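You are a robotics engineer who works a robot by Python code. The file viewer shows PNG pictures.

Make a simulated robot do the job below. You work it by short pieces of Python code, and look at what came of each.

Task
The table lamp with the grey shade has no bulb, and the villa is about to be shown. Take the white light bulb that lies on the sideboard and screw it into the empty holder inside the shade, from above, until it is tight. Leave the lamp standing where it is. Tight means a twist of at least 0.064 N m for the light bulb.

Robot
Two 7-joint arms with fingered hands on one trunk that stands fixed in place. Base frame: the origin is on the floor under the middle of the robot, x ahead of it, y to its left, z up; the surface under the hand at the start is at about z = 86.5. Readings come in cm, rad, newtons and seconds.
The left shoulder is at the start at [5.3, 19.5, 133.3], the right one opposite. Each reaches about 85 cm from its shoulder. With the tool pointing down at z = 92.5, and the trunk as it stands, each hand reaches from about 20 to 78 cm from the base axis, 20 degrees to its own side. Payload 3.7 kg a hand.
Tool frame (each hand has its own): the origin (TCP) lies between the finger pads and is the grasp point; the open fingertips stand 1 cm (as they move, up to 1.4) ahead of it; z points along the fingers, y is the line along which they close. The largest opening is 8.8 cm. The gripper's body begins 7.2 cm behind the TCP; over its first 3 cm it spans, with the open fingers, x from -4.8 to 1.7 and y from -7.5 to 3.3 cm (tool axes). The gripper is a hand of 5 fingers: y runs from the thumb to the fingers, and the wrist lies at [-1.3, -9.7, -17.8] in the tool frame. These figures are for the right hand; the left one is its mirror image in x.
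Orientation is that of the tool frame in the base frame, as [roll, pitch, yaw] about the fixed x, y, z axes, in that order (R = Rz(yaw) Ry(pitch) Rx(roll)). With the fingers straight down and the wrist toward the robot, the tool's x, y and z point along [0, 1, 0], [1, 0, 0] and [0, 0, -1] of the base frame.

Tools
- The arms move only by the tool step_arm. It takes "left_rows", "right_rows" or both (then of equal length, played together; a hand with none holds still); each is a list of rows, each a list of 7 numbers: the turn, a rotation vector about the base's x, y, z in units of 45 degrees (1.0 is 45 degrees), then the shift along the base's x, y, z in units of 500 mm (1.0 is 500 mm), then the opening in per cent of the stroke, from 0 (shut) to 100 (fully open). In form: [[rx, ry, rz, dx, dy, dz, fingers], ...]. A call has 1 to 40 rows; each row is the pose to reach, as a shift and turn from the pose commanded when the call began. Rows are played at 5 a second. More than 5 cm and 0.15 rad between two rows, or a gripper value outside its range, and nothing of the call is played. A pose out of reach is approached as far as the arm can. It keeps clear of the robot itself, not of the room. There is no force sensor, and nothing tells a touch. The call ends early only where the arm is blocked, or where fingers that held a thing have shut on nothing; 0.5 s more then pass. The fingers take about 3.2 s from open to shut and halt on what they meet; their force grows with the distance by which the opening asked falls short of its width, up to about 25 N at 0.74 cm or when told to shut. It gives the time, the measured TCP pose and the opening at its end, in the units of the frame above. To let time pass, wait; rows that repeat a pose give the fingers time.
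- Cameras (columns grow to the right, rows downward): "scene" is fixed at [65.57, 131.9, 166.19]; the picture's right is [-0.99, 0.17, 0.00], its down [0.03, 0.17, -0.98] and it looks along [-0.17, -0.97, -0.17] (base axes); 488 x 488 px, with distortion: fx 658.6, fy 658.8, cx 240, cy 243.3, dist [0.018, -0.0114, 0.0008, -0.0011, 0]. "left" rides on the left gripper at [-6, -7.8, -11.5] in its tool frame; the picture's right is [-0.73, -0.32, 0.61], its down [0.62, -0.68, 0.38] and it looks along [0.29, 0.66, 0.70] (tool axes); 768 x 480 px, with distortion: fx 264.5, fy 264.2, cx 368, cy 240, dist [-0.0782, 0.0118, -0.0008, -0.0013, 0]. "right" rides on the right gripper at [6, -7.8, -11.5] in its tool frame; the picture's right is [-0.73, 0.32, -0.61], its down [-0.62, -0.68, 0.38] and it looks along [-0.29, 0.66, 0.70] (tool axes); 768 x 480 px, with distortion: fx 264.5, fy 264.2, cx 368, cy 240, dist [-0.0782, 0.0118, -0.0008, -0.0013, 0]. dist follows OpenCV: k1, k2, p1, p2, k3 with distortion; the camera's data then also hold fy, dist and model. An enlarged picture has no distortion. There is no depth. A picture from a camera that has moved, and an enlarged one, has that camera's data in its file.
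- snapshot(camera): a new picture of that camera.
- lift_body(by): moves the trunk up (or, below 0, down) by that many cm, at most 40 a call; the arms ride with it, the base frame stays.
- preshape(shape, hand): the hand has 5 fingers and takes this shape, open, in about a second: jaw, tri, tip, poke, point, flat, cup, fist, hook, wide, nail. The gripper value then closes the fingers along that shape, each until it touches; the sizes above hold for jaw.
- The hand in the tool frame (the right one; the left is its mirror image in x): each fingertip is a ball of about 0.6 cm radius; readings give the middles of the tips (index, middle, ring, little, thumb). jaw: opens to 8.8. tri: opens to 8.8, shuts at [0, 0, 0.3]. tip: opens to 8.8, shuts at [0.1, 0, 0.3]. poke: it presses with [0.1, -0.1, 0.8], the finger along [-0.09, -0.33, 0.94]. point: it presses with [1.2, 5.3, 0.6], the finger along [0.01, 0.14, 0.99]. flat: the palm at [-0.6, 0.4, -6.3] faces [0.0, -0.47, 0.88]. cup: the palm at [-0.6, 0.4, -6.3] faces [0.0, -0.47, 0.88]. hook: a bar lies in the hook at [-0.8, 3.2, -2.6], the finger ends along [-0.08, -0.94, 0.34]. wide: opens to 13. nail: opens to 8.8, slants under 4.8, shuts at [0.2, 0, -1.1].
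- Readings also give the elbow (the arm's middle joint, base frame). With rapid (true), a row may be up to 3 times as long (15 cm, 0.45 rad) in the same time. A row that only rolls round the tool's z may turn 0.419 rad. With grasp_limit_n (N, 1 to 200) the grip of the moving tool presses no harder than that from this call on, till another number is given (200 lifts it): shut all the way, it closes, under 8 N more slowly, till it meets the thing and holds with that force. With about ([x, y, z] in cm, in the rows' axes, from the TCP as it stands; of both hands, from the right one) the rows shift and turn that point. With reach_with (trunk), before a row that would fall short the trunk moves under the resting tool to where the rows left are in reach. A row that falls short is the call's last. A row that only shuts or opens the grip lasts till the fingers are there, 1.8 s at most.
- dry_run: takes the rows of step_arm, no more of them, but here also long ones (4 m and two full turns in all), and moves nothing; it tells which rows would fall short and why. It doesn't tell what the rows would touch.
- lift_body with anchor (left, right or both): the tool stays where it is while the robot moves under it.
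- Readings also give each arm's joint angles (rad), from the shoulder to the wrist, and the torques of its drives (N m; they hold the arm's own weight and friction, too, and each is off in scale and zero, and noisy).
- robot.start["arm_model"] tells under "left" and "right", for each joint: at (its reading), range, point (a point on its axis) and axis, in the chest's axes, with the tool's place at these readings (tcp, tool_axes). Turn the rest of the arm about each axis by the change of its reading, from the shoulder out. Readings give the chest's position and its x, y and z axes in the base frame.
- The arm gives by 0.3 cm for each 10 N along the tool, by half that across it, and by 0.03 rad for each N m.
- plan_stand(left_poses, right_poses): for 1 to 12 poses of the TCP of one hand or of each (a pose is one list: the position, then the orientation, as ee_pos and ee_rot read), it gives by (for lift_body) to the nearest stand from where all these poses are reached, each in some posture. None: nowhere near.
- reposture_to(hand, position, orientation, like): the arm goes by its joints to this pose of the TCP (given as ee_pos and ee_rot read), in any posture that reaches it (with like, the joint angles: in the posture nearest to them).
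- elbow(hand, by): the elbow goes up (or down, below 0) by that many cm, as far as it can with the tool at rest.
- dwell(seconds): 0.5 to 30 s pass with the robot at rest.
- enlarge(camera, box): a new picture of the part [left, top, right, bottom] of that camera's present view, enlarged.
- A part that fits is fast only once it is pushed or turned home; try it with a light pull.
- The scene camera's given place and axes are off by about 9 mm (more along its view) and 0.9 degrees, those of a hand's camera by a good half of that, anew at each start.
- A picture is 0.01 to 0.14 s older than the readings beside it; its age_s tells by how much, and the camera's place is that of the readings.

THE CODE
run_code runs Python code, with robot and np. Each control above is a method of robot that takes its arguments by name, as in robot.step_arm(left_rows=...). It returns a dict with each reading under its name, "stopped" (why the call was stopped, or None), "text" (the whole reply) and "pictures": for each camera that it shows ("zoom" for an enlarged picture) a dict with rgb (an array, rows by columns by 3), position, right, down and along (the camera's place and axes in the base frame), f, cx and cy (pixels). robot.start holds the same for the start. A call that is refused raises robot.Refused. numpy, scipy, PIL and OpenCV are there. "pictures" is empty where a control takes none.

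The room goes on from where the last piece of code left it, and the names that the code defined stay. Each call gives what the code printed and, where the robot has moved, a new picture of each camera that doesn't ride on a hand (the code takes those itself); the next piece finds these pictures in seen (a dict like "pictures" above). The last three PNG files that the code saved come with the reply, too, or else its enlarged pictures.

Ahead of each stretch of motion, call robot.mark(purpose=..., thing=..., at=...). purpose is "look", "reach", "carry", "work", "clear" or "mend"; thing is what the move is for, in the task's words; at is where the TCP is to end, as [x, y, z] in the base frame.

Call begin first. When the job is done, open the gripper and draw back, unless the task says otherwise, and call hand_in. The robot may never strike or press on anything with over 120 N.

Request:
begin()

```text
The code runs in /workdir/runs/start0.
time_s: 0.0
left_ee_pos: [42.52, -7.17, 155.87]
left_ee_rot: [-3.141, 0.0, 1.571]
left_gripper_width: 8.73
left_shape: jaw
left_fingertips: [[-0.49, 4.91, 0.17], [0.86, 5.03, 0.29], [2.36, 4.98, 0.04], [3.58, 4.76, -1.62], [-0.04, -5.01, 0.04]]
left_joint angles: [2.468, 0.124, -1.445, 1.274, 1.759, -1.787, 1.187]
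left_joint torques: [10.57, 3.6, 3.55, -3.35, -0.47, 0.26, 0.12]
left_elbow: [26.01, 20.47, 159.35]
right_ee_pos: [25.95, -34.4, 161.57]
right_ee_rot: [-3.14, 0.001, 1.571]
right_gripper_width: 8.76
right_shape: jaw
right_fingertips: [[0.51, 4.89, 0.23], [-0.89, 5.08, 0.26], [-2.38, 5.05, 0.0], [-3.59, 4.76, -1.63], [-0.05, -5.03, 0.14]]
right_joint angles: [0.419, 2.286, 0.56, 1.548, -0.866, 1.778, -2.796]
right_joint torques: [0.7, 13.19, 3.33, -3.34, -0.25, -0.52, 0.1]
right_elbow: [-1.45, -43.46, 155.63]
trunk travel left (down, up): [-34.9, 6.7]
chest position: [3.17, -0.07, 133.3]
chest axes: [[1.0, 0.0002, -0.0085], [-0.0002, 1.0, 0.0], [0.0085, 0.0, 1.0]]
at 0 s; pictures: scene
```

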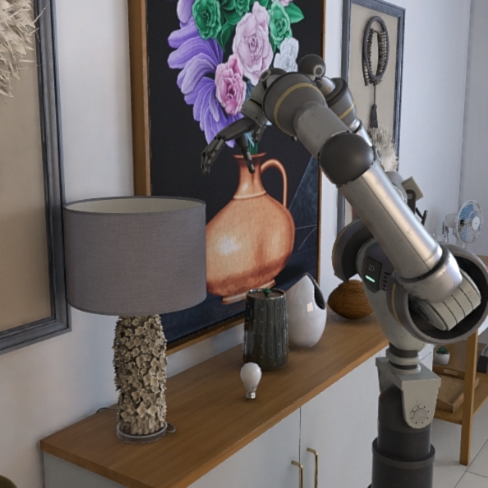

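```python
from PIL import Image
import json
print(robot.start.keys())
print(robot.start['arm_model'])
def save(p,name): Image.fromarray(p['rgb']).save(name)
P={}
for c in ['left','right']:
    r=robot.snapshot(camera=c); P[c]=r['pictures'][c]; save(P[c],c+'.png')
    print({k:v for k,v in P[c].items() if k!='rgb'})
r=robot.enlarge(camera='scene',box=[215,345,290,420]); z=r['pictures']['zoom']; save(z,'z.png'); print({k:v for k,v in z.items() if k!='rgb'}, z['rgb'].shape)
Zb=z
print({k:v for k,v in robot.start['pictures']['scene'].items() if k!='rgb'})
```

```text
dict_keys(['stopped', 'text', 'time_s', 'left_ee_pos', 'left_ee_rot', 'left_gripper_width', 'left_shape', 'left_fingertips', 'left_joint angles', 'left_joint torques', 'left_elbow', 'right_ee_pos', 'right_ee_rot', 'right_gripper_width', 'right_shape', 'right_fingertips', 'right_joint angles', 'right_joint torques', 'right_elbow', 'trunk travel left (down, up)', 'chest position', 'chest axes', 'pictures', 'arm_model'])
{'left': {'at': [2.46842, 0.12322, -1.44566, 1.27339, 1.75999, -1.78634, 1.18735], 'range': [[-1.15192, 2.96706], [-0.40143, 2.56563], [-2.56563, 2.56563], [0.03491, 2.51327], [-2.86234, 2.86234], [-2.00713, 2.00713], [-3.00197, 3.00197]], 'point': [[2.0, 12.5, 0.0], [2.0, 19.5, 0.0], [8.18, 20.73, 7.75], [22.53, 20.64, 26.34], [25.9, 12.95, 32.28], [29.26, -5.96, 40.49], [32.61, -5.96, 36.13]], 'axis': [[0.0, -1.0, 0.0], [-0.7818, 0.0, 0.6235], [-0.6188, -0.1229, -0.7759], [0.7853, -0.1239, -0.6066], [-0.1607, 0.9054, -0.393], [-0.735, -0.3755, -0.5646], [-0.6092, -0.0002, 0.793]], 'slides': [False, False, False, False, False, False, False], 'tcp': [39.11, -7.22, 22.8], 'tool_axes': [[-0.0013, 1.0, -0.0008], [1.0, 0.0013, 0.0092], [0.0092, -0.0008, -1.0]]}, 'right': {'at': [0.41818, 2.28603, 0.5599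, 1.54811, -0.86656, 1.77884, -2.79672], 'range': [[-1.15192, 2.96706], [-0.40143, 2.56563], [-2.56563, 2.56563], [0.03491, 2.51327], [-2.86234, 2.86234], [-2.00713, 2.00713], [-3.00197, 3.00197]], 'point': [[2.0, -12.5, 0.0], [2.0, -19.5, 0.0], [-0.66, -27.04, 5.98], [-5.03, -43.58, 22.08], [0.08, -42.61, 30.94], [12.72, -35.7, 46.07], [16.06, -35.69, 41.7]], 'axis': [[0.0, -1.0, 0.0], [-0.9138, 0.0, -0.4062], [-0.2664, -0.7549, 0.5993], [-0.7452, 0.5557, 0.3688], [0.6052, 0.3311, 0.724], [-0.2689, 0.941, -0.2055], [0.6082, 0.0004, -0.7938]], 'slides': [False, False, False, False, False, False, False], 'tcp': [22.55, -34.43, 28.36], 'tool_axes': [[-0.0005, 1.0, 0.0002], [1.0, 0.0005, 0.008], [0.008, 0.0002, -1.0]]}}
{'position': array([ 34.73, -13.21, 167.28]), 'right': array([-0.3218, -0.7264, -0.6072]), 'down': array([-0.6812,  0.623 , -0.3845]), 'along': array([ 0.6576,  0.2899, -0.6954]), 'f': 264.5, 'cx': 368.0, 'cy': 240.0, 'fy': 264.2, 'dist': array([-0.0782,  0.0118, -0.0008, -0.0013,  0.    ]), 'model': 'radial', 'age_s': 0.041}
{'position': array([ 18.31, -28.61, 173.26]), 'right': array([ 0.3239, -0.7257,  0.6069]), 'down': array([-0.6813, -0.6241, -0.3826]), 'along': array([ 0.6565, -0.2896, -0.6966]), 'f': 264.5, 'cx': 368.0, 'cy': 240.0, 'fy': 264.2, 'dist': array([-0.0782,  0.0118, -0.0008, -0.0013,  0.    ]), 'model': 'radial', 'age_s': 0.052}
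{'position': array([ 65.57, 131.9 , 166.19]), 'right': array([-0.9852,  0.1715,  0.    ]), 'down': array([ 0.0297,  0.1707, -0.9849]), 'along': array([-0.1689, -0.9703, -0.1733]), 'f': 4287.9, 'cx': 162.2, 'cy': -660.8, 'age_s': 0.097} (488, 488, 3)
{'position': array([ 65.57, 131.9 , 166.19]), 'right': array([-0.9852,  0.1715,  0.    ]), 'down': array([ 0.0297,  0.1707, -0.9849]), 'along': array([-0.1689, -0.9703, -0.1733]), 'f': 658.6, 'cx': 240.0, 'cy': 243.3, 'fy': 658.8, 'dist': array([ 0.018 , -0.0114,  0.0008, -0.0011,  0.    ]), 'model': 'radial', 'age_s': 0.097}
at 0 s; pictures: left.png, right.png, z.png
```

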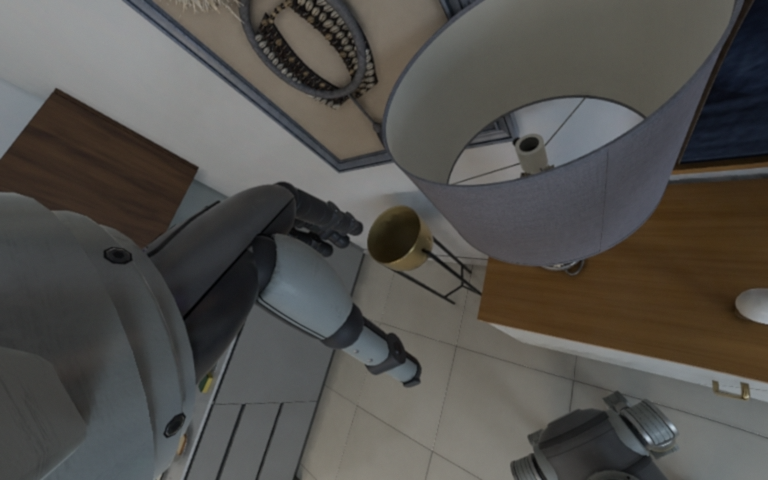

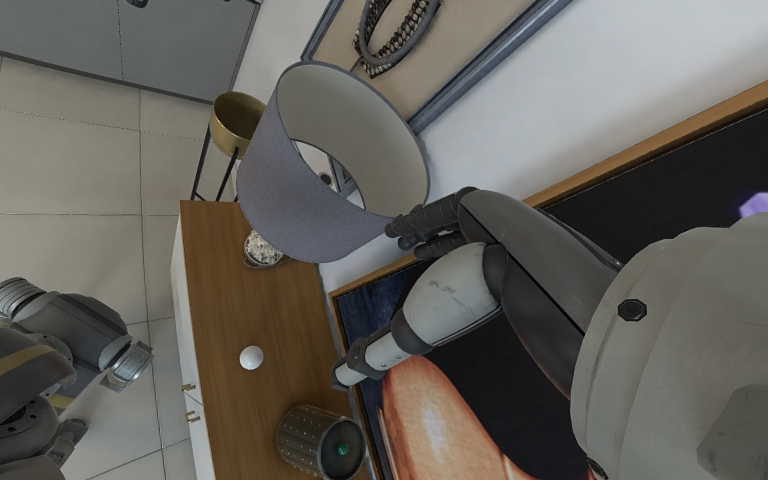

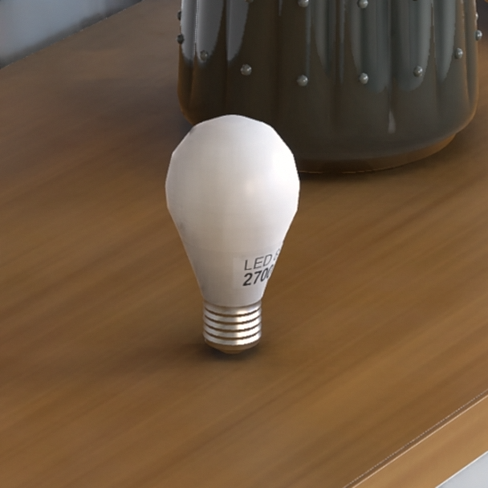

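```python
import cv2
from scipy.spatial.transform import Rotation as Ro
def ray(p,u,v):
    fy=p.get('fy',p['f'])
    if 'dist' in p and p['dist'] is not None:
        K=np.array([[p['f'],0,p['cx']],[0,fy,p['cy']],[0,0,1]])
        x,y=cv2.undistortPointsIter(np.array([[[u,v]]],float),K,np.array(p['dist']),None,None,(3,100,1e-9))[0,0]
    else: x,y=(u-p['cx'])/p['f'],(v-p['cy'])/fy
    d=x*np.array(p['right'])+y*np.array(p['down'])+np.array(p['along'])
    return np.array(p['position'],float),d/np.linalg.norm(d)
def proj(p,X):
    X=np.atleast_2d(X).astype(float)-p['position']
    c=np.stack([X@p['right'],X@p['down'],X@p['along']],1)
    fy=p.get('fy',p['f']);K=np.array([[p['f'],0,p['cx']],[0,fy,p['cy']],[0,0,1]])
    d=np.array(p['dist']) if 'dist' in p else np.zeros(5)
    return cv2.projectPoints(c,np.zeros(3),np.zeros(3),K,d)[0][:,0]
def tri(rs):
    A=0;b=0
    for o,d in rs:
        M=np.eye(3)-np.outer(d,d);A=A+M;b=b+M@o
    X=np.linalg.solve(A,b)
    return X,[np.linalg.norm(np.cross(X-o,d)) for o,d in rs]
def atz(r,z): o,d=r; return o+d*(z-o[2])/d[2]
def zoom(c,box,name):
    z=robot.enlarge(camera=c,box=box)['pictures']['zoom']; save(z,name); return z
S0=robot.start['pictures']['scene']
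Zl=zoom('left',[490,115,570,195],'zl.png')
Zr=zoom('right',[222,328,282,388],'zr.png')
Zr2=zoom('right',[295,150,355,210],'zr2.png')
print(Zl['rgb'].shape,Zr['rgb'].shape)
```

```text
(480, 768, 3) (480, 768, 3)
at 0 s; pictures: zl.png, zr.png, zr2.png
```

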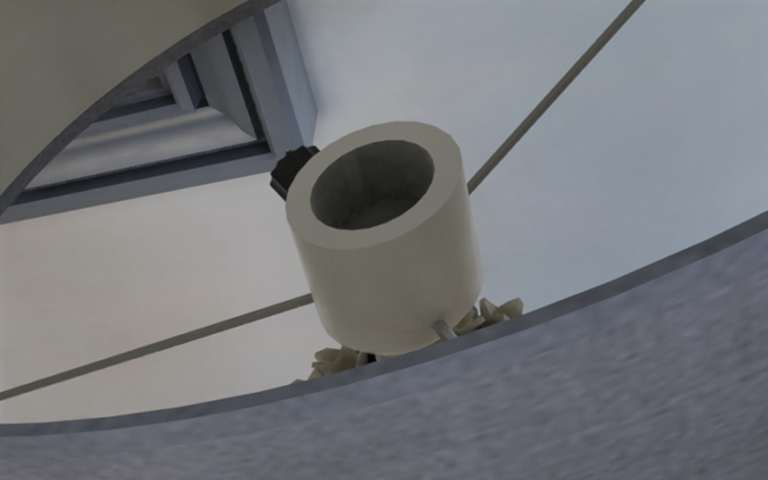

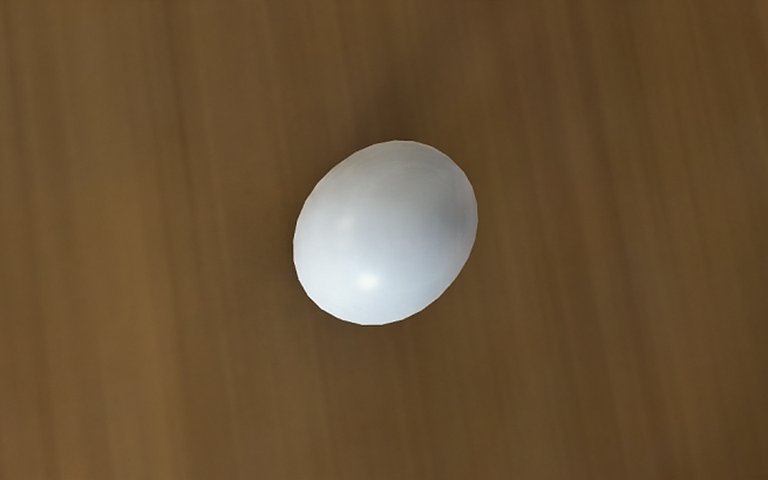

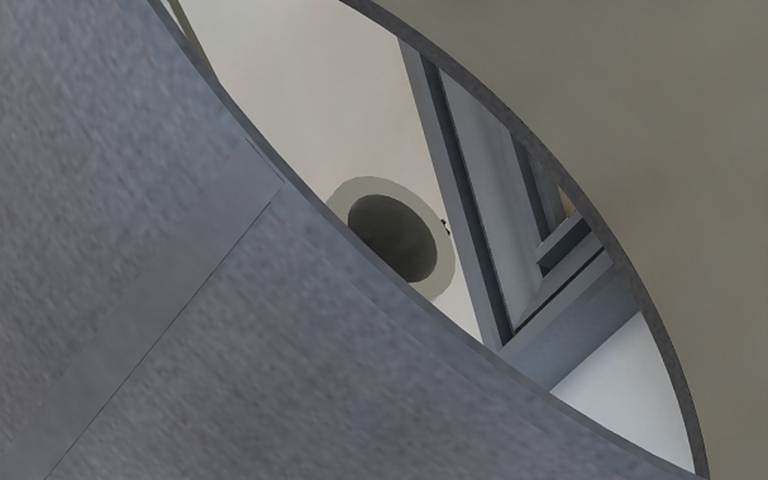

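```python
Zl2=zoom('left',[708,275,768,335],'zl2.png')
Zs=zoom('scene',[50,180,220,350],'zs.png')
Zs2=zoom('scene',[70,310,210,450],'zs2.png')
print('holder',tri([ray(Zl,372.5,184.5),ray(Zr2,392.5,238.5)]))
print('bulb',tri([ray(Zb,232.5,184),ray(Zr,385.5,232.5)]))
print('tip',atz(ray(Zb,232,351),86.5))
```

```text
holder (array([ 63.82610513, -30.01055697, 130.07437265]), [np.float64(0.8321928514033421), np.float64(0.8321928514033363)])
bulb (array([ 31.51296926, -45.17268303,  96.51080997]), [np.float64(0.07876252879081112), np.float64(0.0787625287908191)])
tip [ 30.62036093 -50.23033049  86.5       ]
at 0 s; pictures: zl2.png, zs.png, zs2.png
```

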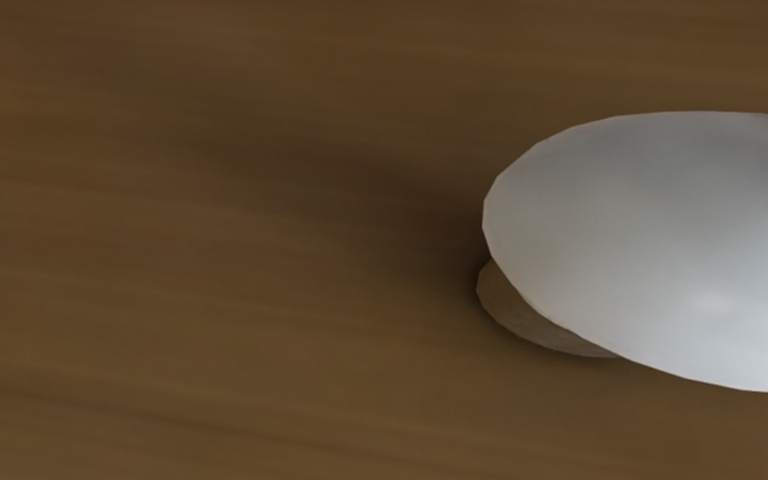

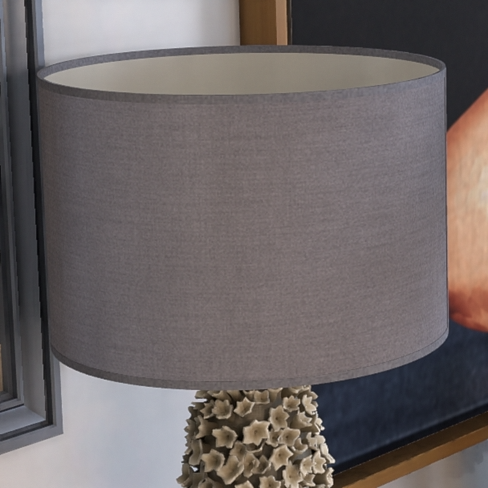

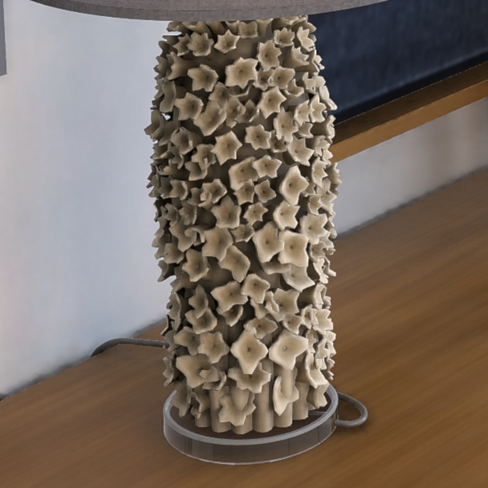

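```python
Zl3=zoom('left',[370,0,768,280],'zl3.png')
Zr3=zoom('right',[170,50,490,280],'zr3.png')
Zs3=zoom('scene',[20,260,248,488],'zs3.png')
```

```text
at 0 s; pictures: zl3.png, zr3.png, zs3.png
```

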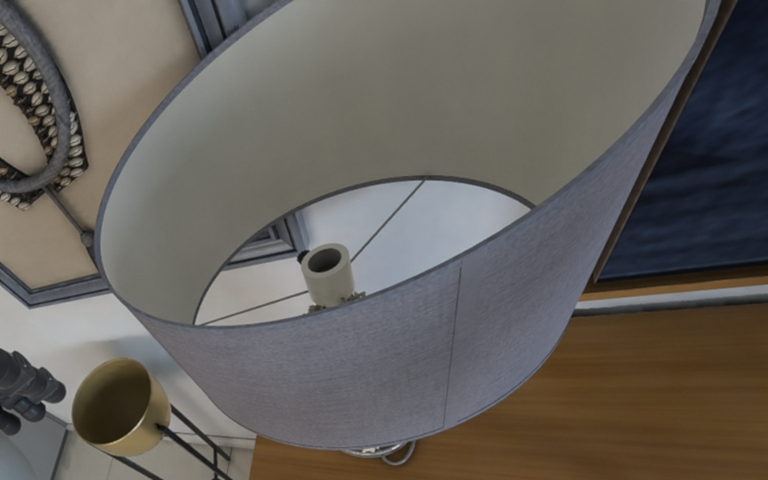

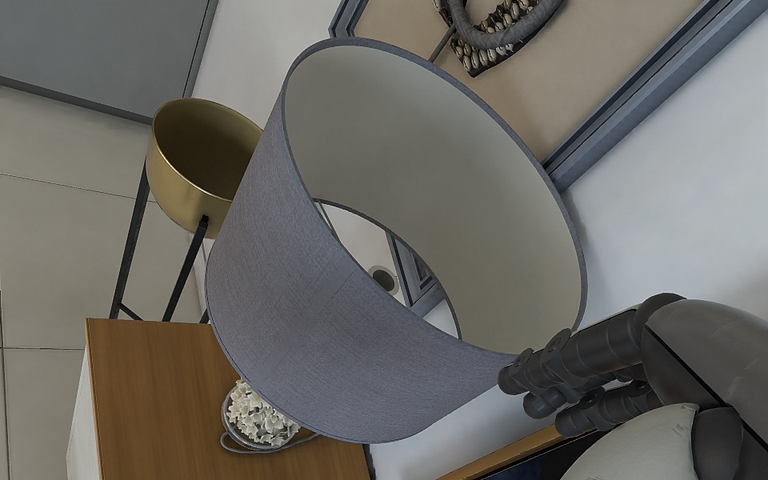

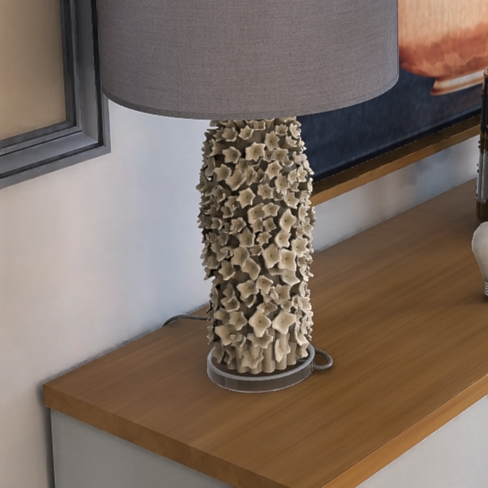

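```python
from scipy.optimize import least_squares
def adj(p,c):
    q=dict(p);R=Ro.from_rotvec(c[3:]).as_matrix()
    q['position']=np.array(p['position'])+c[:3]
    for k in ['right','down','along']: q[k]=R@np.array(p[k])
    return q
th=np.linspace(0,2*np.pi,721)
def circ(c,r): return np.stack([c[0]+r*np.cos(th),c[1]+r*np.sin(th),c[2]+0*th],1)
def cdist(p,C,pts):
    uv=proj(p,C);out=[]
    for q in pts:
        d=np.linalg.norm(uv[:-1]-q,axis=1);i=d.argmin();t=uv[i+1]-uv[i-1 if i else -2];t/=np.linalg.norm(t)
        e=q-uv[i];out.append(t[0]*e[1]-t[1]*e[0])
    return np.array(out)
top={'l':(Zl3,[(196,325),(300,316),(460,256),(535,206),(620,135),(680,66),(96,230),(130,145),(200,65),(280,1)]),
 'r':(Zr3,[(345,38),(430,61),(500,117),(545,168),(586,280),(284,105),(313,200),(380,284),(460,340)]),
 's':(Zs,[(37,73),(446,66),(240,45),(130,51),(360,48),(220,95),(100,91),(370,86)])}
bot={'l':(Zl3,[(260,438),(345,449),(444,430),(520,385),(425,180),(300,208),(500,194)]),
 'r':(Zr3,[(207,290),(240,375),(300,426),(370,443),(390,232),(440,286)]),
 's':(Zs,[(230,390),(100,378),(360,378),(430,354)])}
def res(x):
    cs={'l':x[0:6],'r':x[6:12],'s':x[12:18]}
    lx,ly,zt,rt,zb,rb,zh,bx,by,bz,zT=x[18:29];cx,cy=x[29:31]
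    o=[]
    for k in 'lrs':
        o+=list(cdist(adj(top[k][0],cs[k]),circ([lx,ly,zt],rt),np.array(top[k][1],float))/1.5)
        o+=list(cdist(adj(bot[k][0],cs[k]),circ([lx,ly,zb],rb),np.array(bot[k][1],float))/1.5)
        s=(0.55,0.009) if k=='s' else (0.3,0.005)
        o+=list(cs[k][:3]/s[0])+list(cs[k][3:]/s[1])
    o+=list((proj(adj(Zl,cs['l']),[lx,ly,zh])[0]-[372.5,184.5])/3)
    o+=list((proj(adj(Zr2,cs['r']),[lx,ly,zh])[0]-[392.5,238.5])/3)
    o+=list((proj(adj(Zb,cs['s']),[bx,by,bz])[0]-[232.5,183])/2)
    o+=list((proj(adj(Zb,cs['s']),[bx,by,zT])[0]-[232,349])/3)
    o+=list((proj(adj(Zr,cs['r']),[bx,by,bz])[0]-[385.5,232.5])/3)
    o+=list((proj(adj(Zr3,cs['r']),[cx,cy,zT])[0]-[86,318.5])/1.5)
    o+=list((proj(adj(P['left'],cs['l']),[cx,cy,zT])[0]-[477.5,318])/1)
    o+=[(zT-86.5)/0.5]
    return np.array(o)
x0=np.r_[np.zeros(18),62,-29,147,16.5,123,16.5,131,31.5,-45,95,86.5,60,-5]
s=least_squares(res,x0);np.set_printoptions(precision=3,suppress=True,linewidth=150)
print(s.x[:18].reshape(3,6));print(s.x[18:]);print(np.sqrt(np.diag(np.linalg.inv(s.jac.T@s.jac)))[18:]);print(s.fun)
X0=s.x
```

```text
[[-0.001 -0.411  0.377 -0.003 -0.006 -0.002]
 [-0.022  0.349 -0.387  0.001  0.008  0.004]
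 [ 0.079  0.209 -0.094  0.01   0.001 -0.002]]
[ 63.062 -29.803 146.234  17.013 122.849  17.149 130.789  31.173 -45.014  94.452  86.605  59.006  -0.758]
[0.282 0.274 0.213 0.09  0.253 0.094 0.255 0.298 0.359 0.347 0.356 0.365 0.351]
[-0.028  0.398  1.459 -0.87  -1.336 -0.051  0.236  0.276 -0.207 -0.038  1.683 -0.225  0.565  0.426 -0.249  0.654 -1.341 -0.004 -1.369  1.257 -0.634
 -1.218 -0.34  -0.384  0.87  -0.159  1.275 -0.565  0.014  0.146 -0.118  0.338 -1.736  0.003  0.925 -0.41   0.504  0.441 -0.075  1.162 -1.29   0.171
  1.508  0.859  0.409  0.635  0.04  -0.065 -0.211  0.249  0.762 -0.477 -0.532 -0.514  0.333  0.1    0.144  0.379 -0.171  1.093  0.075 -0.173 -1.377
  0.811  0.368 -0.236  0.209  0.052 -0.008  0.061  0.176 -0.124  0.669 -0.041 -0.251  1.007  0.21 ]
at 0 s; pictures: none, as the robot has not moved
```

```python
cr=X0[6:12];cs_=X0[12:18];cl=X0[:6]
pr=adj(P['right'],cr);ps=adj(S0,cs_)
print('vase top',tri([ray(pr,342,449),ray(ps,266,292)]))
for uv in [(180,201),(214,478),(320,275),(368,470)]: print(atz(ray(pr,*uv),86.6))
AM=robot.start['arm_model']
def fk(h,q,cp=None,ca=None,allp=False):
    m=AM[h];R=np.eye(3);t=np.zeros(3);pts=[];axs=[]
    for i in range(7):
        a=np.array(m['axis'][i]);a=a/np.linalg.norm(a);p=np.array(m['point'][i])
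        pts.append(R@p+t);axs.append(R@a)
        Ri=Ro.from_rotvec(a*(q[i]-m['at'][i])).as_matrix()
        t=R@(p-Ri@p)+t;R=R@Ri
    T=R@np.array(m['tcp'])+t;A=R@np.array(m['tool_axes']).T
    cp=np.array(robot.start['chest position'] if cp is None else cp);C=np.array(robot.start['chest axes'] if ca is None else ca).T
    if allp: return cp+C@T,C@A,cp+np.array(pts)@C.T,np.array(axs)@C.T
    return cp+C@T,C@A
q0=np.array(robot.start['right_joint angles'])
print(fk('right',q0,allp=True))
print(fk('left',robot.start['left_joint angles'],allp=True))
def Rd(yaw): return Ro.from_euler('xyz',[np.pi,0,yaw]).as_matrix()
def ik(h,pos,R,qi,cp=None,w=0.02):
    lo,hi=np.array(AM[h]['range']).T
    def f(q):
        T,A=fk(h,q,cp);return np.r_[T-pos,20*Ro.from_matrix(A@R.T).as_rotvec(),w*(q-qi)]
    s=least_squares(f,np.clip(qi,lo+0.031,hi-0.031),bounds=(lo+0.03,hi-0.03),max_nfev=60)
    return s.x,np.linalg.norm(s.fun[:6])
```

```text
vase top (array([ 21.303, -70.021, 111.622]), [np.float64(0.16378563934330262), np.float64(0.16378563934331292)])
[58.812 -0.953 86.6  ]
[  4.689 -54.553  86.6  ]
[ 68.475 -52.039  86.6  ]
[ 20.032 -99.476  86.6  ]
(array([ 25.955, -34.478, 161.496]), array([[-0.001,  1.   ,  0.001],
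       [ 1.   ,  0.001,  0.001],
       [ 0.001,  0.001, -1.   ]]), array([[  5.172, -12.57 , 133.283],
       [  5.174, -19.57 , 133.283],
       [  2.561, -27.11 , 139.283],
       [ -1.682, -43.652, 155.417],
       [  3.495, -42.681, 164.238],
       [ 16.248, -35.769, 179.274],
       [ 19.557, -35.754, 174.88 ]]), array([[ 0.   , -1.   ,  0.   ],
       [-0.917, -0.   , -0.399],
       [-0.262, -0.755,  0.601],
       [-0.743,  0.555,  0.374],
       [ 0.611,  0.331,  0.719],
       [-0.271,  0.941, -0.203],
       [ 0.603,  0.001, -0.798]]))
(array([ 42.484,  -7.244, 155.775]), array([[-0.002,  1.   ,  0.001],
       [ 1.   ,  0.002, -0.   ],
       [-0.   ,  0.001, -1.   ]]), array([[  5.168,  12.43 , 133.283],
       [  5.166,  19.43 , 133.283],
       [ 11.414,  20.669, 140.977],
       [ 25.929,  20.601, 159.44 ],
       [ 29.349,  12.913, 165.355],
       [ 32.778,  -5.993, 173.546],
       [ 36.092,  -5.991, 169.159]]), array([[ 0.   , -1.   ,  0.   ],
       [-0.776, -0.   ,  0.63 ],
       [-0.626, -0.124, -0.77 ],
       [ 0.78 , -0.124, -0.613],
       [-0.164,  0.905, -0.392],
       [-0.739, -0.376, -0.559],
       [-0.603, -0.001,  0.798]]))
at 0 s; pictures: none, as the robot has not moved
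```

```python
cmd={'p':np.array(robot.start['right_ee_pos']),'R':Ro.from_euler('xyz',robot.start['right_ee_rot']).as_matrix()}
def row(p,R,g): return list(Ro.from_matrix(R@cmd['R'].T).as_rotvec()/(np.pi/4))+list((np.array(p)-cmd['p'])/50)+[g]
def Ry(A): return Rd(np.pi/2+np.radians(A))
B=np.array([31.17,-45.0,94.45]);H=np.array([63.06,-29.8,130.8])
for A0 in [0,40]:
  for A in [60,80]:
    rows=[row(B+[0,0,15],Ry(A0),100),row(B,Ry(A0),100),row([33,-42,135],Ry(A0),100),row([40,-38,159],Ry(A0),100),row([63,-29.8,157],Ry(20),100),row([63,-29.8,141],Ry(A),100),row([63,-29.8,137.5],Ry(A),100)]
    rows+=[row([63,-29.8,137.5],Ry(a),100) for a in range(A-20,-141,-20)]
    print(A0,A,len(rows),robot.dry_run(right_rows=rows)['text'])
for dz in [0,6.5]:
    cp=np.array(robot.start['chest position'])+[0,0,dz]
    for z in [137.5,157]:
        print(dz,z,[(a,round(np.linalg.norm(np.array([63,-29.8,z])+Ry(a)@[-1.3,-9.7,-17.8]-(cp+[2,-19.5,0])),1)) for a in range(-140,121,20)])
```

```text
0 60 17 right hand would fall short: row 5, 6, 7, 8, 9, 16, 17 (row 5: joint 7 at its end (1 is at the shoulder); short by 12.8 cm and 0.192 rad; no clear posture reaches the last pose from here; it does with the tool turned by [-0.052, -0.524, 0.0] rad about the base axes; with reach_with the robot looks for a place from which the rows are in reach)
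right fingertips at the last pose, as now bent (base frame): [[59.7, -33.4, 137.2], [58.7, -32.4, 137.1], [57.8, -31.3, 137.4], [57.1, -30.2, 139.0], [66.9, -26.6, 137.3]]
0 80 18 right hand would fall short: row 5, 6, 7, 8, 9, 10, 17, 18 (row 5: joint 7 at its end (1 is at the shoulder); short by 12.8 cm and 0.192 rad; no clear posture reaches the last pose from here; it does with the tool turned by [-0.052, -0.524, 0.0] rad about the base axes; with reach_with the robot looks for a place from which the rows are in reach)
right fingertips at the last pose, as now bent (base frame): [[59.7, -33.4, 137.2], [58.7, -32.4, 137.1], [57.8, -31.3, 137.4], [57.1, -30.2, 139.0], [66.9, -26.6, 137.3]]
40 60 17 right hand would fall short: row 1, 2, 3, 4, 5, 6, 7, 8, 9, 16, 17 (row 1: joint 6, 7 at its end (1 is at the shoulder); short by 23.2 cm and 0.314 rad; no clear posture reaches the last pose from here; it does with the tool turned by [-0.052, -0.524, 0.0] rad about the base axes; with reach_with the robot looks for a place from which the rows are in reach)
right fingertips at the last pose, as now bent (base frame): [[59.7, -33.4, 137.2], [58.7, -32.4, 137.1], [57.8, -31.3, 137.4], [57.1, -30.2, 139.0], [66.9, -26.6, 137.3]]
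40 80 18 right hand would fall short: row 1, 2, 3, 4, 5, 6, 7, 8, 9, 10, 17, 18 (row 1: joint 6, 7 at its end (1 is at the shoulder); short by 23.2 cm and 0.314 rad; no clear posture reaches the last pose from here; it does with the tool turned by [-0.052, -0.524, 0.0] rad about the base axes; with reach_with the robot looks for a place from which the rows are in reach)
right fingertips at the last pose, as now bent (base frame): [[59.7, -33.4, 137.2], [58.7, -32.4, 137.1], [57.8, -31.3, 137.4], [57.1, -30.2, 139.0], [66.9, -26.6, 137.3]]
0 137.5 [(-140, np.float64(68.1)), (-120, np.float64(65.4)), (-100, np.float64(62.3)), (-80, np.float64(59.1)), (-60, np.float64(56.4)), (-40, np.float64(54.5)), (-20, np.float64(53.7)), (0, np.float64(54.2)), (20, np.float64(55.8)), (40, np.float64(58.4)), (60, np.float64(61.5)), (80, np.float64(64.7)), (100, np.float64(67.5)), (120, np.float64(69.8))]
0 157 [(-140, np.float64(76.7)), (-120, np.float64(74.2)), (-100, np.float64(71.5)), (-80, np.float64(68.8)), (-60, np.float64(66.5)), (-40, np.float64(64.8)), (-20, np.float64(64.2)), (0, np.float64(64.6)), (20, np.float64(66.0)), (40, np.float64(68.2)), (60, np.float64(70.9)), (80, np.float64(73.6)), (100, np.float64(76.2)), (120, np.float64(78.2))]
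6.5 137.5 [(-140, np.float64(66.3)), (-120, np.float64(63.5)), (-100, np.float64(60.3)), (-80, np.float64(57.0)), (-60, np.float64(54.2)), (-40, np.float64(52.2)), (-20, np.float64(51.3)), (0, np.float64(51.9)), (20, np.float64(53.6)), (40, np.float64(56.3)), (60, np.float64(59.5)), (80, np.float64(62.8)), (100, np.float64(65.7)), (120, np.float64(68.1))]
6.5 157 [(-140, np.float64(73.4)), (-120, np.float64(70.8)), (-100, np.float64(67.9)), (-80, np.float64(65.1)), (-60, np.float64(62.6)), (-40, np.float64(60.9)), (-20, np.float64(60.2)), (0, np.float64(60.6)), (20, np.float64(62.1)), (40, np.float64(64.5)), (60, np.float64(67.3)), (80, np.float64(70.2)), (100, np.float64(72.8)), (120, np.float64(75.0))]
at 0 s; pictures: scene
```

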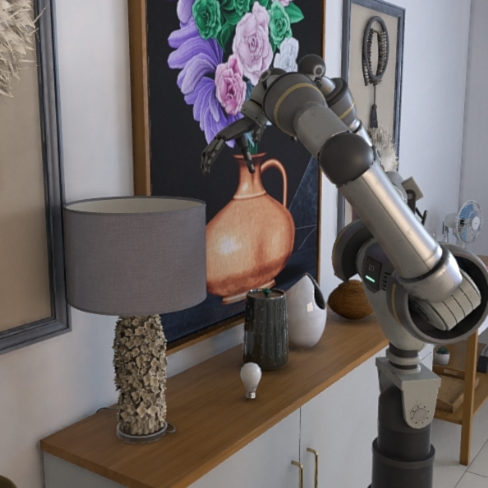

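```python
cp0=np.array(robot.start['chest position']);cpU=cp0+[0,0,6.5]
qf=q0.copy();qf[4]+=np.pi;qf[5]*=-1;qf[6]+=np.pi
print(fk('right',qf)[0])
def ike(pos,R,qi,cp,ez,free=False):
    lo,hi=np.array(AM['right']['range']).T
    if free: lo=lo.copy();hi=hi.copy();lo[[4,6]]=-7;hi[[4,6]]=7
    def f(q):
        T,A,pts,_=fk('right',q,cp,allp=True)
        s,e,w=pts[1],pts[3],pts[5];u=(w-s)/np.linalg.norm(w-s);up=np.array([0,0,1.])-u*u[2];up/=np.linalg.norm(up);out=np.cross(u,up)
        sw=np.arctan2((e-s)@out,(e-s)@up)
        return np.r_[T-pos,20*Ro.from_matrix(A@R.T).as_rotvec(),1*(sw-np.radians(ez))]
    s=least_squares(f,np.clip(qi,lo+0.031,hi-0.031),bounds=(lo+0.03,hi-0.03),max_nfev=40)
    return s.x,np.linalg.norm(s.fun[:6])
for sw in [30,60,90]:
    print('swivel',sw);q=qf.copy()
    for a in range(80,-121,-20):
        q,e=ike(np.array([63,-29.8,137.5]),Ry(a),q,cpU,sw,True)
        print(a,q,round(e,2),fk('right',q,cpU,allp=True)[2][3])
```

```text
[ 25.968 -34.48  161.492]
swivel 30
80 [-1.109  2.536  0.981  0.679  2.681 -1.543 -1.386] 0.26 [ 31.778 -36.468 150.897]
60 [-0.86   2.536  0.524  0.971  2.954 -1.176 -1.178] 0.03 [ 28.386 -37.286 156.036]
40 [-0.711  2.536  0.387  1.198  2.891 -0.88  -0.824] 0.01 [ 25.732 -37.589 159.006]
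20 [-0.629  2.536  0.367  1.359  2.583 -0.693 -0.266] 0.01 [ 24.086 -37.635 160.587]
0 [-0.61   2.536  0.423  1.454  2.125 -0.701  0.43 ] 0.01 [ 23.669 -37.508 161.067]
-20 [-0.654  2.536  0.542  1.48   1.791 -0.902  0.989] 0.01 [ 24.565 -37.248 160.479]
-40 [-0.762  2.536  0.724  1.437  1.608 -1.205  1.364] 0.03 [ 26.643 -36.885 158.654]
-60 [-0.948  2.536  1.006  1.328  1.447 -1.561  1.632] 0.08 [ 29.646 -36.435 155.065]
-80 [-1.122  2.536  1.284  1.242  1.298 -1.854  1.869] 1.22 [ 31.77  -36.152 151.381]
-100 [-1.122  2.536  1.278  1.215  1.381 -1.953  2.163] 3.5 [ 31.775 -36.156 151.363]
-120 [-1.122  2.536  1.25   1.158  1.519 -1.977  2.463] 5.62 [ 31.795 -36.177 151.289]
swivel 60
80 [-1.122  2.536  1.017  0.668  2.652 -1.555 -1.378] 0.2 [ 31.914 -36.42  150.642]
60 [-0.941  2.453  0.784  0.969  2.705 -1.213 -1.061] 0.0 [ 28.407 -39.08  153.798]
40 [-0.825  2.393  0.721  1.198  2.512 -0.958 -0.617] 0.0 [ 25.744 -40.776 155.404]
20 [-0.754  2.373  0.697  1.358  2.189 -0.833 -0.051] 0.0 [ 24.286 -41.325 156.464]
0 [-0.735  2.384  0.72   1.453  1.843 -0.879  0.539] 0.0 [ 24.134 -40.99  157.061]
-20 [-0.765  2.423  0.778  1.479  1.62  -1.055  1.013] 0.0 [ 25.18  -39.881 157.22 ]
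-40 [-0.826  2.486  0.85   1.435  1.525 -1.283  1.363] 0.0 [ 27.079 -38.073 156.948]
-60 [-0.955  2.536  1.017  1.324  1.441 -1.569  1.629] 0.01 [ 29.741 -36.421 154.928]
-80 [-1.122  2.536  1.284  1.242  1.298 -1.854  1.868] 1.22 [ 31.77  -36.152 151.382]
-100 [-1.122  2.536  1.278  1.215  1.38  -1.953  2.163] 3.5 [ 31.775 -36.156 151.365]
-120 [-1.122  2.536  1.25   1.158  1.519 -1.977  2.463] 5.62 [ 31.796 -36.177 151.287]
swivel 90
80 [-1.122  2.536  1.019  0.668  2.65  -1.555 -1.377] 0.2 [ 31.913 -36.417 150.647]
60 [-1.122  2.366  1.226  0.97   2.345 -1.312 -0.914] 0.01 [ 28.907 -40.836 149.848]
40 [-1.122  2.265  1.312  1.198  2.053 -1.155 -0.423] 0.0 [ 26.79  -43.282 149.124]
20 [-1.122  2.223  1.355  1.358  1.744 -1.118  0.092] 0.0 [ 25.824 -44.246 148.808]
0 [-1.122  2.232  1.374  1.453  1.481 -1.201  0.573] 0.0 [ 26.018 -44.027 148.959]
-20 [-1.122  2.285  1.373  1.479  1.313 -1.362  0.979] 0.0 [ 27.172 -42.776 149.499]
-40 [-1.122  2.371  1.354  1.435  1.241 -1.548  1.313] 0.0 [ 28.911 -40.632 150.258]
-60 [-1.122  2.478  1.316  1.323  1.248 -1.722  1.594] 0.01 [ 30.842 -37.767 151.045]
-80 [-1.122  2.536  1.285  1.242  1.298 -1.855  1.868] 1.22 [ 31.77  -36.151 151.383]
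-100 [-1.122  2.536  1.278  1.214  1.38  -1.953  2.163] 3.5 [ 31.774 -36.156 151.366]
-120 [-1.122  2.536  1.251  1.158  1.519 -1.977  2.463] 5.62 [ 31.795 -36.176 151.288]
at 0 s; pictures: none, as the robot has not moved
```

```python
LO,HI=np.array(AM['right']['range']).T
def swiv(q,cp=None):
    T,A,pts,_=fk('right',q,cp,allp=True)
    s,e,w=pts[1],pts[3],pts[5];u=(w-s)/np.linalg.norm(w-s);up=np.array([0,0,1.])-u*u[2];up/=np.linalg.norm(up);out=np.cross(u,up)
    return np.arctan2((e-s)@out,(e-s)@up),T,A
def wrap(a): return (a+np.pi)%(2*np.pi)-np.pi
def ikf(pos,R,qi,cp,sw):
    def f(q):
        s,T,A=swiv(q,cp)
        return np.r_[T-pos,20*Ro.from_matrix(A@R.T).as_rotvec(),10*wrap(s-np.radians(sw))]
    s=least_squares(f,qi,method='lm',max_nfev=300)
    return s.x,np.linalg.norm(s.fun)
def branches(q):
    out={}
    for sh in (0,1):
        for wr in (0,1):
            x=q.copy()
            if sh: x[0]+=np.pi;x[1]=np.pi-x[1];x[2]+=np.pi
            if wr: x[4]+=np.pi;x[5]*=-1;x[6]+=np.pi
            x=wrap(x)
            name=('H' if np.cos(x[1])<0 else 'N')+('A' if x[5]>0 else 'B')
            out[name]=(x,min((x-LO).min(),(HI-x).min()))
    return out
print(np.degrees(swiv(q0)[0]),{k:(fk('right',v[0])[0],v[1]) for k,v in branches(q0).items()})
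def table(pos,a,cp,sws=range(0,166,15)):
    q=qf.copy();line={k:'' for k in ['NA','NB','HA','HB']}
    for sw in sws:
        q,e=ikf(np.array(pos,float),Ry(a),q,cp,sw)
        for k,(x,m) in branches(q).items(): line[k]+=('x' if e>0.1 else '.' if m<0.03 else str(min(9,int(m*10))))
    print(np.round(pos),a,line)
table([26,-34.4,161.5],0,cp0)
for a in [0,-30,-60]: table(B,a,cp0)
for a in [0,-30,-60]: table(B,a,cpU)
for z in [115,135,157]:
    for a in [0,-40]: table([33,-43,z],a,cpU)
table([63,-29.8,157],-20,cpU)
for a in range(80,-121,-20): table([63,-29.8,137.5],a,cpU)
```

```text
107.42417719497217 {'HA': (array([ 25.955, -34.478, 161.496]), np.float64(0.2059700000000002)), 'HB': (array([ 25.968, -34.48 , 161.492]), np.float64(0.22913000000000006)), 'NA': (array([ 25.956, -34.474, 161.502]), np.float64(-1.5706726535897926)), 'NB': (array([ 25.969, -34.476, 161.498]), np.float64(-1.5706726535897926))}
[ 26. -34. 162.] 0 {'NA': '............', 'NB': '............', 'HA': '......010...', 'HB': '......020...'}
[ 31. -45.  94.] 0 {'NA': 'xxxxxxxxxxxx', 'NB': 'xxxxxxxxxxxx', 'HA': 'xxxxxxxxxxxx', 'HB': 'xxxxxxxxxxxx'}
[ 31. -45.  94.] -30 {'NA': '......0111..', 'NB': '......233333', 'HA': '............', 'HB': '.2333.......'}
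[ 31. -45.  94.] -60 {'NA': '.....0......', 'NB': '.....2222222', 'HA': '.0000.......', 'HB': '.0222.......'}
[ 31. -45.  94.] 0 {'NA': '............', 'NB': '............', 'HA': '............', 'HB': '............'}
[ 31. -45.  94.] -30 {'NA': '............', 'NB': '............', 'HA': '............', 'HB': '............'}
[ 31. -45.  94.] -60 {'NA': '............', 'NB': '............', 'HA': '............', 'HB': '............'}
[ 33 -43 115] 0 {'NA': '20.....1...0', 'NB': '0......22220', 'HA': '.1022221....', 'HB': '..22222221..'}
[ 33 -43 115] -40 {'NA': '.......0000.', 'NB': '.......00000', 'HA': '..0000000...', 'HB': '.00000000...'}
[ 33 -43 135] 0 {'NA': '........21..', 'NB': '........21..', 'HA': '.....11220..', 'HB': '....122220..'}
[ 33 -43 135] -40 {'NA': '........0...', 'NB': '........0...', 'HA': '....11110...', 'HB': '....11110...'}
[ 33 -43 157] 0 {'NA': '............', 'NB': '............', 'HA': '.......11...', 'HB': '.....1342...'}
[ 33 -43 157] -40 {'NA': '............', 'NB': '............', 'HA': '.....130....', 'HB': '.....130....'}
[ 63. -30. 157.] -20 {'NA': '....244210..', 'NB': '....254210..', 'HA': '............', 'HB': '............'}
[ 63. -30. 138.] 80 {'NA': '....2432210.', 'NB': '....0332210.', 'HA': '............', 'HB': '............'}
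[ 63. -30. 138.] 60 {'NA': '....25654210', 'NB': '....14654210', 'HA': '....10......', 'HB': '....10......'}
[ 63. -30. 138.] 40 {'NA': '....13222220', 'NB': '....14865320', 'HA': '...011......', 'HB': '...011......'}
[ 63. -30. 138.] 20 {'NA': '...........0', 'NB': '....14865320', 'HA': '...0........', 'HB': '...012......'}
[ 63. -30. 138.] 0 {'NA': '....1443320.', 'NB': '....14754210', 'HA': '...012......', 'HB': '...012......'}
[ 63. -30. 138.] -20 {'NA': '....2554210.', 'NB': '....2554210.', 'HA': '....11......', 'HB': '....11......'}
[ 63. -30. 138.] -40 {'NA': '....25320...', 'NB': '....25320...', 'HA': '....01......', 'HB': '....01......'}
[ 63. -30. 138.] -60 {'NA': '...03310....', 'NB': '...03310....', 'HA': '.....0......', 'HB': '.....0......'}
[ 63. -30. 138.] -80 {'NA': '...121......', 'NB': '...121......', 'HA': '............', 'HB': '............'}
[ 63. -30. 138.] -100 {'NA': '...10.......', 'NB': '...10.......', 'HA': '............', 'HB': '............'}
[ 63. -30. 138.] -120 {'NA': '............', 'NB': '............', 'HA': '............', 'HB': '............'}
at 0 s; pictures: none, as the robot has not moved
```

```python
rng=np.random.default_rng(0)
def iks(pos,R,cp,sw,br,qi=None):
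    for t in range(30):
        s=qi if (t==0 and qi is not None) else rng.uniform(LO,HI)
        q,e=ikf(np.array(pos,float),R,s,cp,sw)
        if e<0.05 and 0.15<wrap(q[3]): return branches(q)[br]
    return None,None
def shade_d(p):
    r=np.hypot(p[0]-H[0],p[1]-H[1]);dz=max(p[2]-146.2,122.8-p[2],0)
    return np.hypot(r-17.1,dz)
wn=np.array([-0.70,0.714,0]);w0=np.array([68.5,-52,0])
def body(q,cp):
    T,A,pts,_=fk('right',q,cp,allp=True)
    L=[pts[1]+(pts[3]-pts[1])*t for t in np.linspace(0,1,6)]+[pts[3]+(pts[5]-pts[3])*t for t in np.linspace(0,1,16)]+[pts[5]+(T-pts[5])*t for t in np.linspace(0,1,5)]+[T+A@[6,-7.8,-11.5]]
    return np.array(L),T
def jpath(qa,qb,cp,v=False):
    Ta=fk('right',qa,cp)[0];Tb=fk('right',qb,cp)[0];dev=0;sd=99;wd=99;zm=999
    for t in np.linspace(0,1,21):
        L,T=body(qa+(qb-qa)*t,cp);u=np.clip((T-Ta)@(Tb-Ta)/((Tb-Ta)@(Tb-Ta)),0,1)
        dev=max(dev,np.linalg.norm(T-Ta-u*(Tb-Ta)));sd=min(sd,min(shade_d(p) for p in L));wd=min(wd,((L-w0)@wn).min());zm=min(zm,T[2])
        if v: print(round(t,2),T,L[21],L[5])
    return np.round([dev,sd,wd,zm],1)
for a in [20,0,-20,-45]:
    for sw,br in [(45,'HB'),(75,'HB'),(90,'NB'),(105,'NB'),(120,'NB'),(140,'NB')]:
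        q,m=iks(B+[0,0,14],Ry(a),cp0,sw,br);q2,m2=iks(B,Ry(a),cp0,sw,br,q)
        print(a,sw,br,q,round(m,2),round(m2,2),jpath(q0,q,cp0))
```

```text
20 45 HB [ 0.407  2.126 -1.116  2.169  2.477 -0.195 -0.932] 0.34 0.54 [ 24.3   3.5  14.5 108.4]
20 75 HB [ 1.327  2.035 -1.655  2.169  1.7   -0.627 -0.339] 0.34 0.08 [ 24.1  14.8  13.5 108.4]
20 90 NB [-1.349  1.056  1.212  2.169  1.575 -0.866 -0.315] -0.2 0.2 [ 27.1   0.7  14.3 108.4]
20 105 NB [-0.972  0.957  1.029  2.169  1.475 -1.104 -0.328] 0.18 0.39 [ 27.1   3.6  12.5 108.4]
20 120 NB [-0.675  0.832  0.935  2.17   1.379 -1.341 -0.364] 0.34 0.54 [ 27.4   9.2  11.  108.4]
20 140 NB [-0.355  0.65   0.9    2.169  1.241 -1.648 -0.446] 0.34 0.54 [ 28.5  16.2   9.7 108.4]
0 45 HB [ 0.415  2.146 -1.123  2.288  0.742 -0.207  1.08 ] 0.23 0.44 [ 19.4   0.   22.4 108.5]
0 75 HB [ 1.329  2.059 -1.67   2.288  1.198 -0.636  0.396] 0.23 0.06 [ 21.   11.3  16.3 108.5]
0 90 NB [-1.357  1.028  1.199  2.288  1.203 -0.865  0.266] -0.2 0.18 [ 25.7   0.8  17.2 108.5]
0 105 NB [-0.989  0.924  1.018  2.288  1.173 -1.093  0.156] 0.16 0.36 [ 25.4   1.3  15.  108.5]
0 120 NB [-0.698  0.794  0.923  2.287  1.121 -1.317  0.048] 0.23 0.44 [ 25.5   6.9  13.2 108.4]
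0 140 NB [-0.384  0.603  0.888  2.287  1.016 -1.604 -0.11 ] 0.23 0.44 [ 26.5  14.7  11.7 108.4]
-20 45 HB [ 0.351  2.141 -1.048  2.383  0.472 -0.509  1.67 ] 0.13 0.35 [ 20.7   0.5  22.4 108.5]
-20 75 HB [ 1.308  2.029 -1.661  2.382  0.834 -0.827  1.026] 0.13 -0.01 [ 20.3   9.   17.3 108.4]
-20 90 NB [-1.345  1.054  1.163  2.382  0.882 -1.018  0.821] -0.19 0.19 [ 25.9   0.5  18.9 108.4]
-20 105 NB [-0.967  0.937  0.962  2.383  0.883 -1.212  0.644] 0.13 0.35 [ 25.    1.   16.6 108.4]
-20 120 NB [-0.681  0.793  0.86   2.382  0.849 -1.402  0.476] 0.13 0.35 [ 24.6   4.8  14.7 108.4]
-20 140 NB [-0.38   0.583  0.823  2.382  0.757 -1.643  0.245] 0.13 0.35 [ 25.   12.7  13.1 108.4]
-45 45 HB [ 0.156  2.115 -0.823  2.445  0.583 -0.878  2.057] 0.07 0.3 [ 23.7   0.3  21.9 108.4]
-45 75 HB [ 1.221  1.918 -1.579  2.444  0.693 -1.186  1.585] 0.07 -0.2 [ 21.5   7.2  16.6 108.4]
-45 90 NB [-1.288  1.163  1.082  2.444  0.687 -1.347  1.381] -0.14 0.3 [ 27.6   0.4  19.2 108.4]
-45 105 NB [-0.867  1.021  0.818  2.445  0.648 -1.505  1.18 ] 0.07 0.3 [ 25.9   0.2  16.9 108.4]
-45 120 NB [-0.591  0.849  0.705  2.444  0.579 -1.651  0.974] 0.07 0.3 [ 25.    3.5  15.1 108.4]
-45 140 NB [-0.322  0.603  0.674  2.445  0.439 -1.816  0.675] 0.07 0.3 [ 24.6  11.1  13.8 108.4]
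at 0 s; pictures: none, as the robot has not moved
```

```python
D=np.array([0,0,-6.5])
for A0 in [0,-15,-30]:
    rows=[row(B+[0,0,15],Ry(A0),100),row(B,Ry(A0),100),row(D+[35,-43,135],Ry(A0),100),row(D+[39,-41,157],Ry(-20),100),row(D+[63,-29.8,157],Ry(-20),100),row(D+[63,-29.8,141],Ry(0),100),row(D+[63,-29.8,137.5],Ry(0),100)]
    seq=[10,20,30,0,-30,-60,-80,-90,-100,-110,-120,-60,0,10,20]
    rows+=[row(D+[63,-29.8,137.5],Ry(a),100) for a in seq]
    print(A0,{i+8:a for i,a in enumerate(seq)},robot.dry_run(right_rows=rows)['text'])
for a in [0,-15,-30]:
    for sw,br in [(30,'HA'),(45,'HA'),(60,'HA'),(75,'HA'),(90,'NA'),(105,'NA'),(120,'NA'),(140,'NA')]:
        q,m=iks(B,Ry(a),cp0,sw,br)
        print(a,sw,br,q,round(m,2),fk('right',q,cp0,allp=True)[2][3])
```

```text
0 {8: 10, 9: 20, 10: 30, 11: 0, 12: -30, 13: -60, 14: -80, 15: -90, 16: -100, 17: -110, 18: -120, 19: -60, 20: 0, 21: 10, 22: 20} right hand would fall short: row 10, 11 (row 10: joint 7 at its end (1 is at the shoulder); short by 0.0 cm and 0.192 rad; another posture of the arm reaches the last pose; with reach_with the robot looks for a place from which the rows are in reach)
right fingertips at the last pose, as now bent (base frame): [[67.5, -27.7, 130.7], [68.1, -29.0, 130.6], [68.6, -30.3, 130.9], [68.8, -31.6, 132.5], [58.4, -31.5, 130.8]]
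-15 {8: 10, 9: 20, 10: 30, 11: 0, 12: -30, 13: -60, 14: -80, 15: -90, 16: -100, 17: -110, 18: -120, 19: -60, 20: 0, 21: 10, 22: 20} right hand would fall short: row 10, 11 (row 10: joint 7 at its end (1 is at the shoulder); short by 0.0 cm and 0.192 rad; another posture of the arm reaches the last pose; with reach_with the robot looks for a place from which the rows are in reach)
right fingertips at the last pose, as now bent (base frame): [[67.5, -27.7, 130.7], [68.1, -29.0, 130.6], [68.6, -30.3, 130.9], [68.8, -31.6, 132.5], [58.4, -31.5, 130.8]]
-30 {8: 10, 9: 20, 10: 30, 11: 0, 12: -30, 13: -60, 14: -80, 15: -90, 16: -100, 17: -110, 18: -120, 19: -60, 20: 0, 21: 10, 22: 20} right hand would fall short: row 10, 11 (row 10: joint 7 at its end (1 is at the shoulder); short by 0.0 cm and 0.192 rad; another posture of the arm reaches the last pose; with reach_with the robot looks for a place from which the rows are in reach)
right fingertips at the last pose, as now bent (base frame): [[67.5, -27.7, 130.7], [68.1, -29.0, 130.6], [68.6, -30.3, 130.9], [68.8, -31.6, 132.5], [58.4, -31.5, 130.8]]
0 30 HA [-0.314  1.877 -0.786  2.078  2.579  0.387 -0.823] 0.28 [  9.734 -51.944 140.205]
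0 45 HA [ 0.48   1.77  -1.412  2.078  3.081  0.312 -1.482] -0.22 [  3.931 -52.782 136.777]
0 60 HA [ 1.446  1.828 -2.21   2.078 -2.658  0.363 -2.182] 0.2 [ -1.144 -52.372 132.323]
0 75 HA [ 1.913  1.987 -2.508  2.078 -2.367  0.504 -2.633] 0.06 [ -5.193 -50.736 127.117]
0 90 NA [-0.977  0.974  0.559  2.078 -2.252  0.678 -2.914] 0.09 [ -7.91  -47.991 121.541]
0 105 NA [-0.795  0.789  0.564  2.078 -2.222  0.862 -3.121] -0.12 [ -9.105 -44.331 115.967]
0 120 NA [-0.638  0.608  0.609  2.078 -2.24   1.046  2.987] 0.01 [ -8.714 -39.992 110.769]
0 140 NA [-0.437  0.378  0.709  2.078 -2.313  1.283  2.769] 0.23 [ -5.778 -33.673 105.034]
-15 30 HA [-0.424  1.887 -0.682  2.145  2.867  0.59  -0.855] -0.0 [ 10.887 -51.788 140.077]
-15 45 HA [ 0.335  1.755 -1.281  2.145  3.124  0.555 -1.29 ] -0.26 [  4.944 -52.818 136.653]
-15 60 HA [ 1.44   1.802 -2.228  2.145 -2.898  0.582 -1.73 ] -0.04 [ -0.344 -52.512 132.199]
-15 75 HA [ 1.931  1.97  -2.557  2.145 -2.695  0.664 -2.114] 0.01 [ -4.649 -50.889 127.002]
-15 90 NA [-0.967  0.981  0.509  2.145 -2.569  0.781 -2.428] 0.18 [ -7.667 -48.05  121.418]
-15 105 NA [-0.796  0.788  0.516  2.145 -2.507  0.916 -2.689] 0.31 [ -9.172 -44.204 115.842]
-15 120 NA [-0.649  0.597  0.561  2.145 -2.492  1.059 -2.916] 0.09 [ -9.073 -39.606 110.647]
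-15 140 NA [-0.459  0.355  0.66   2.145 -2.527  1.247  3.088] -0.09 [ -6.473 -32.854 104.915]
-30 30 HA [-0.597  1.915 -0.511  2.193  3.075  0.786 -0.762] -0.21 [ 12.941 -51.394 139.893]
-30 45 HA [-0.001  1.741 -0.955  2.193 -3.071  0.786 -1.101] -0.21 [  6.95  -52.787 136.485]
-30 60 HA [ 1.415  1.746 -2.221  2.193 -2.944  0.819 -1.433] -0.08 [  1.48  -52.761 132.048]
-30 75 HA [ 1.984  1.924 -2.638  2.193 -2.842  0.879 -1.744] -0.07 [ -3.095 -51.307 126.866]
-30 90 NA [-0.927  1.016  0.43   2.193 -2.772  0.958 -2.03 ] 0.09 [ -6.44  -48.531 121.317]
-30 105 NA [-0.772  0.813  0.442  2.192 -2.734  1.049 -2.293] 0.13 [ -8.323 -44.63  115.772]
-30 120 NA [-0.639  0.612  0.489  2.192 -2.726  1.146 -2.541] 0.14 [ -8.64  -39.853 110.598]
-30 140 NA [-0.466  0.355  0.589  2.193 -2.753  1.272 -2.856] 0.11 [ -6.589 -32.697 104.89 ]
at 0 s; pictures: scene
```

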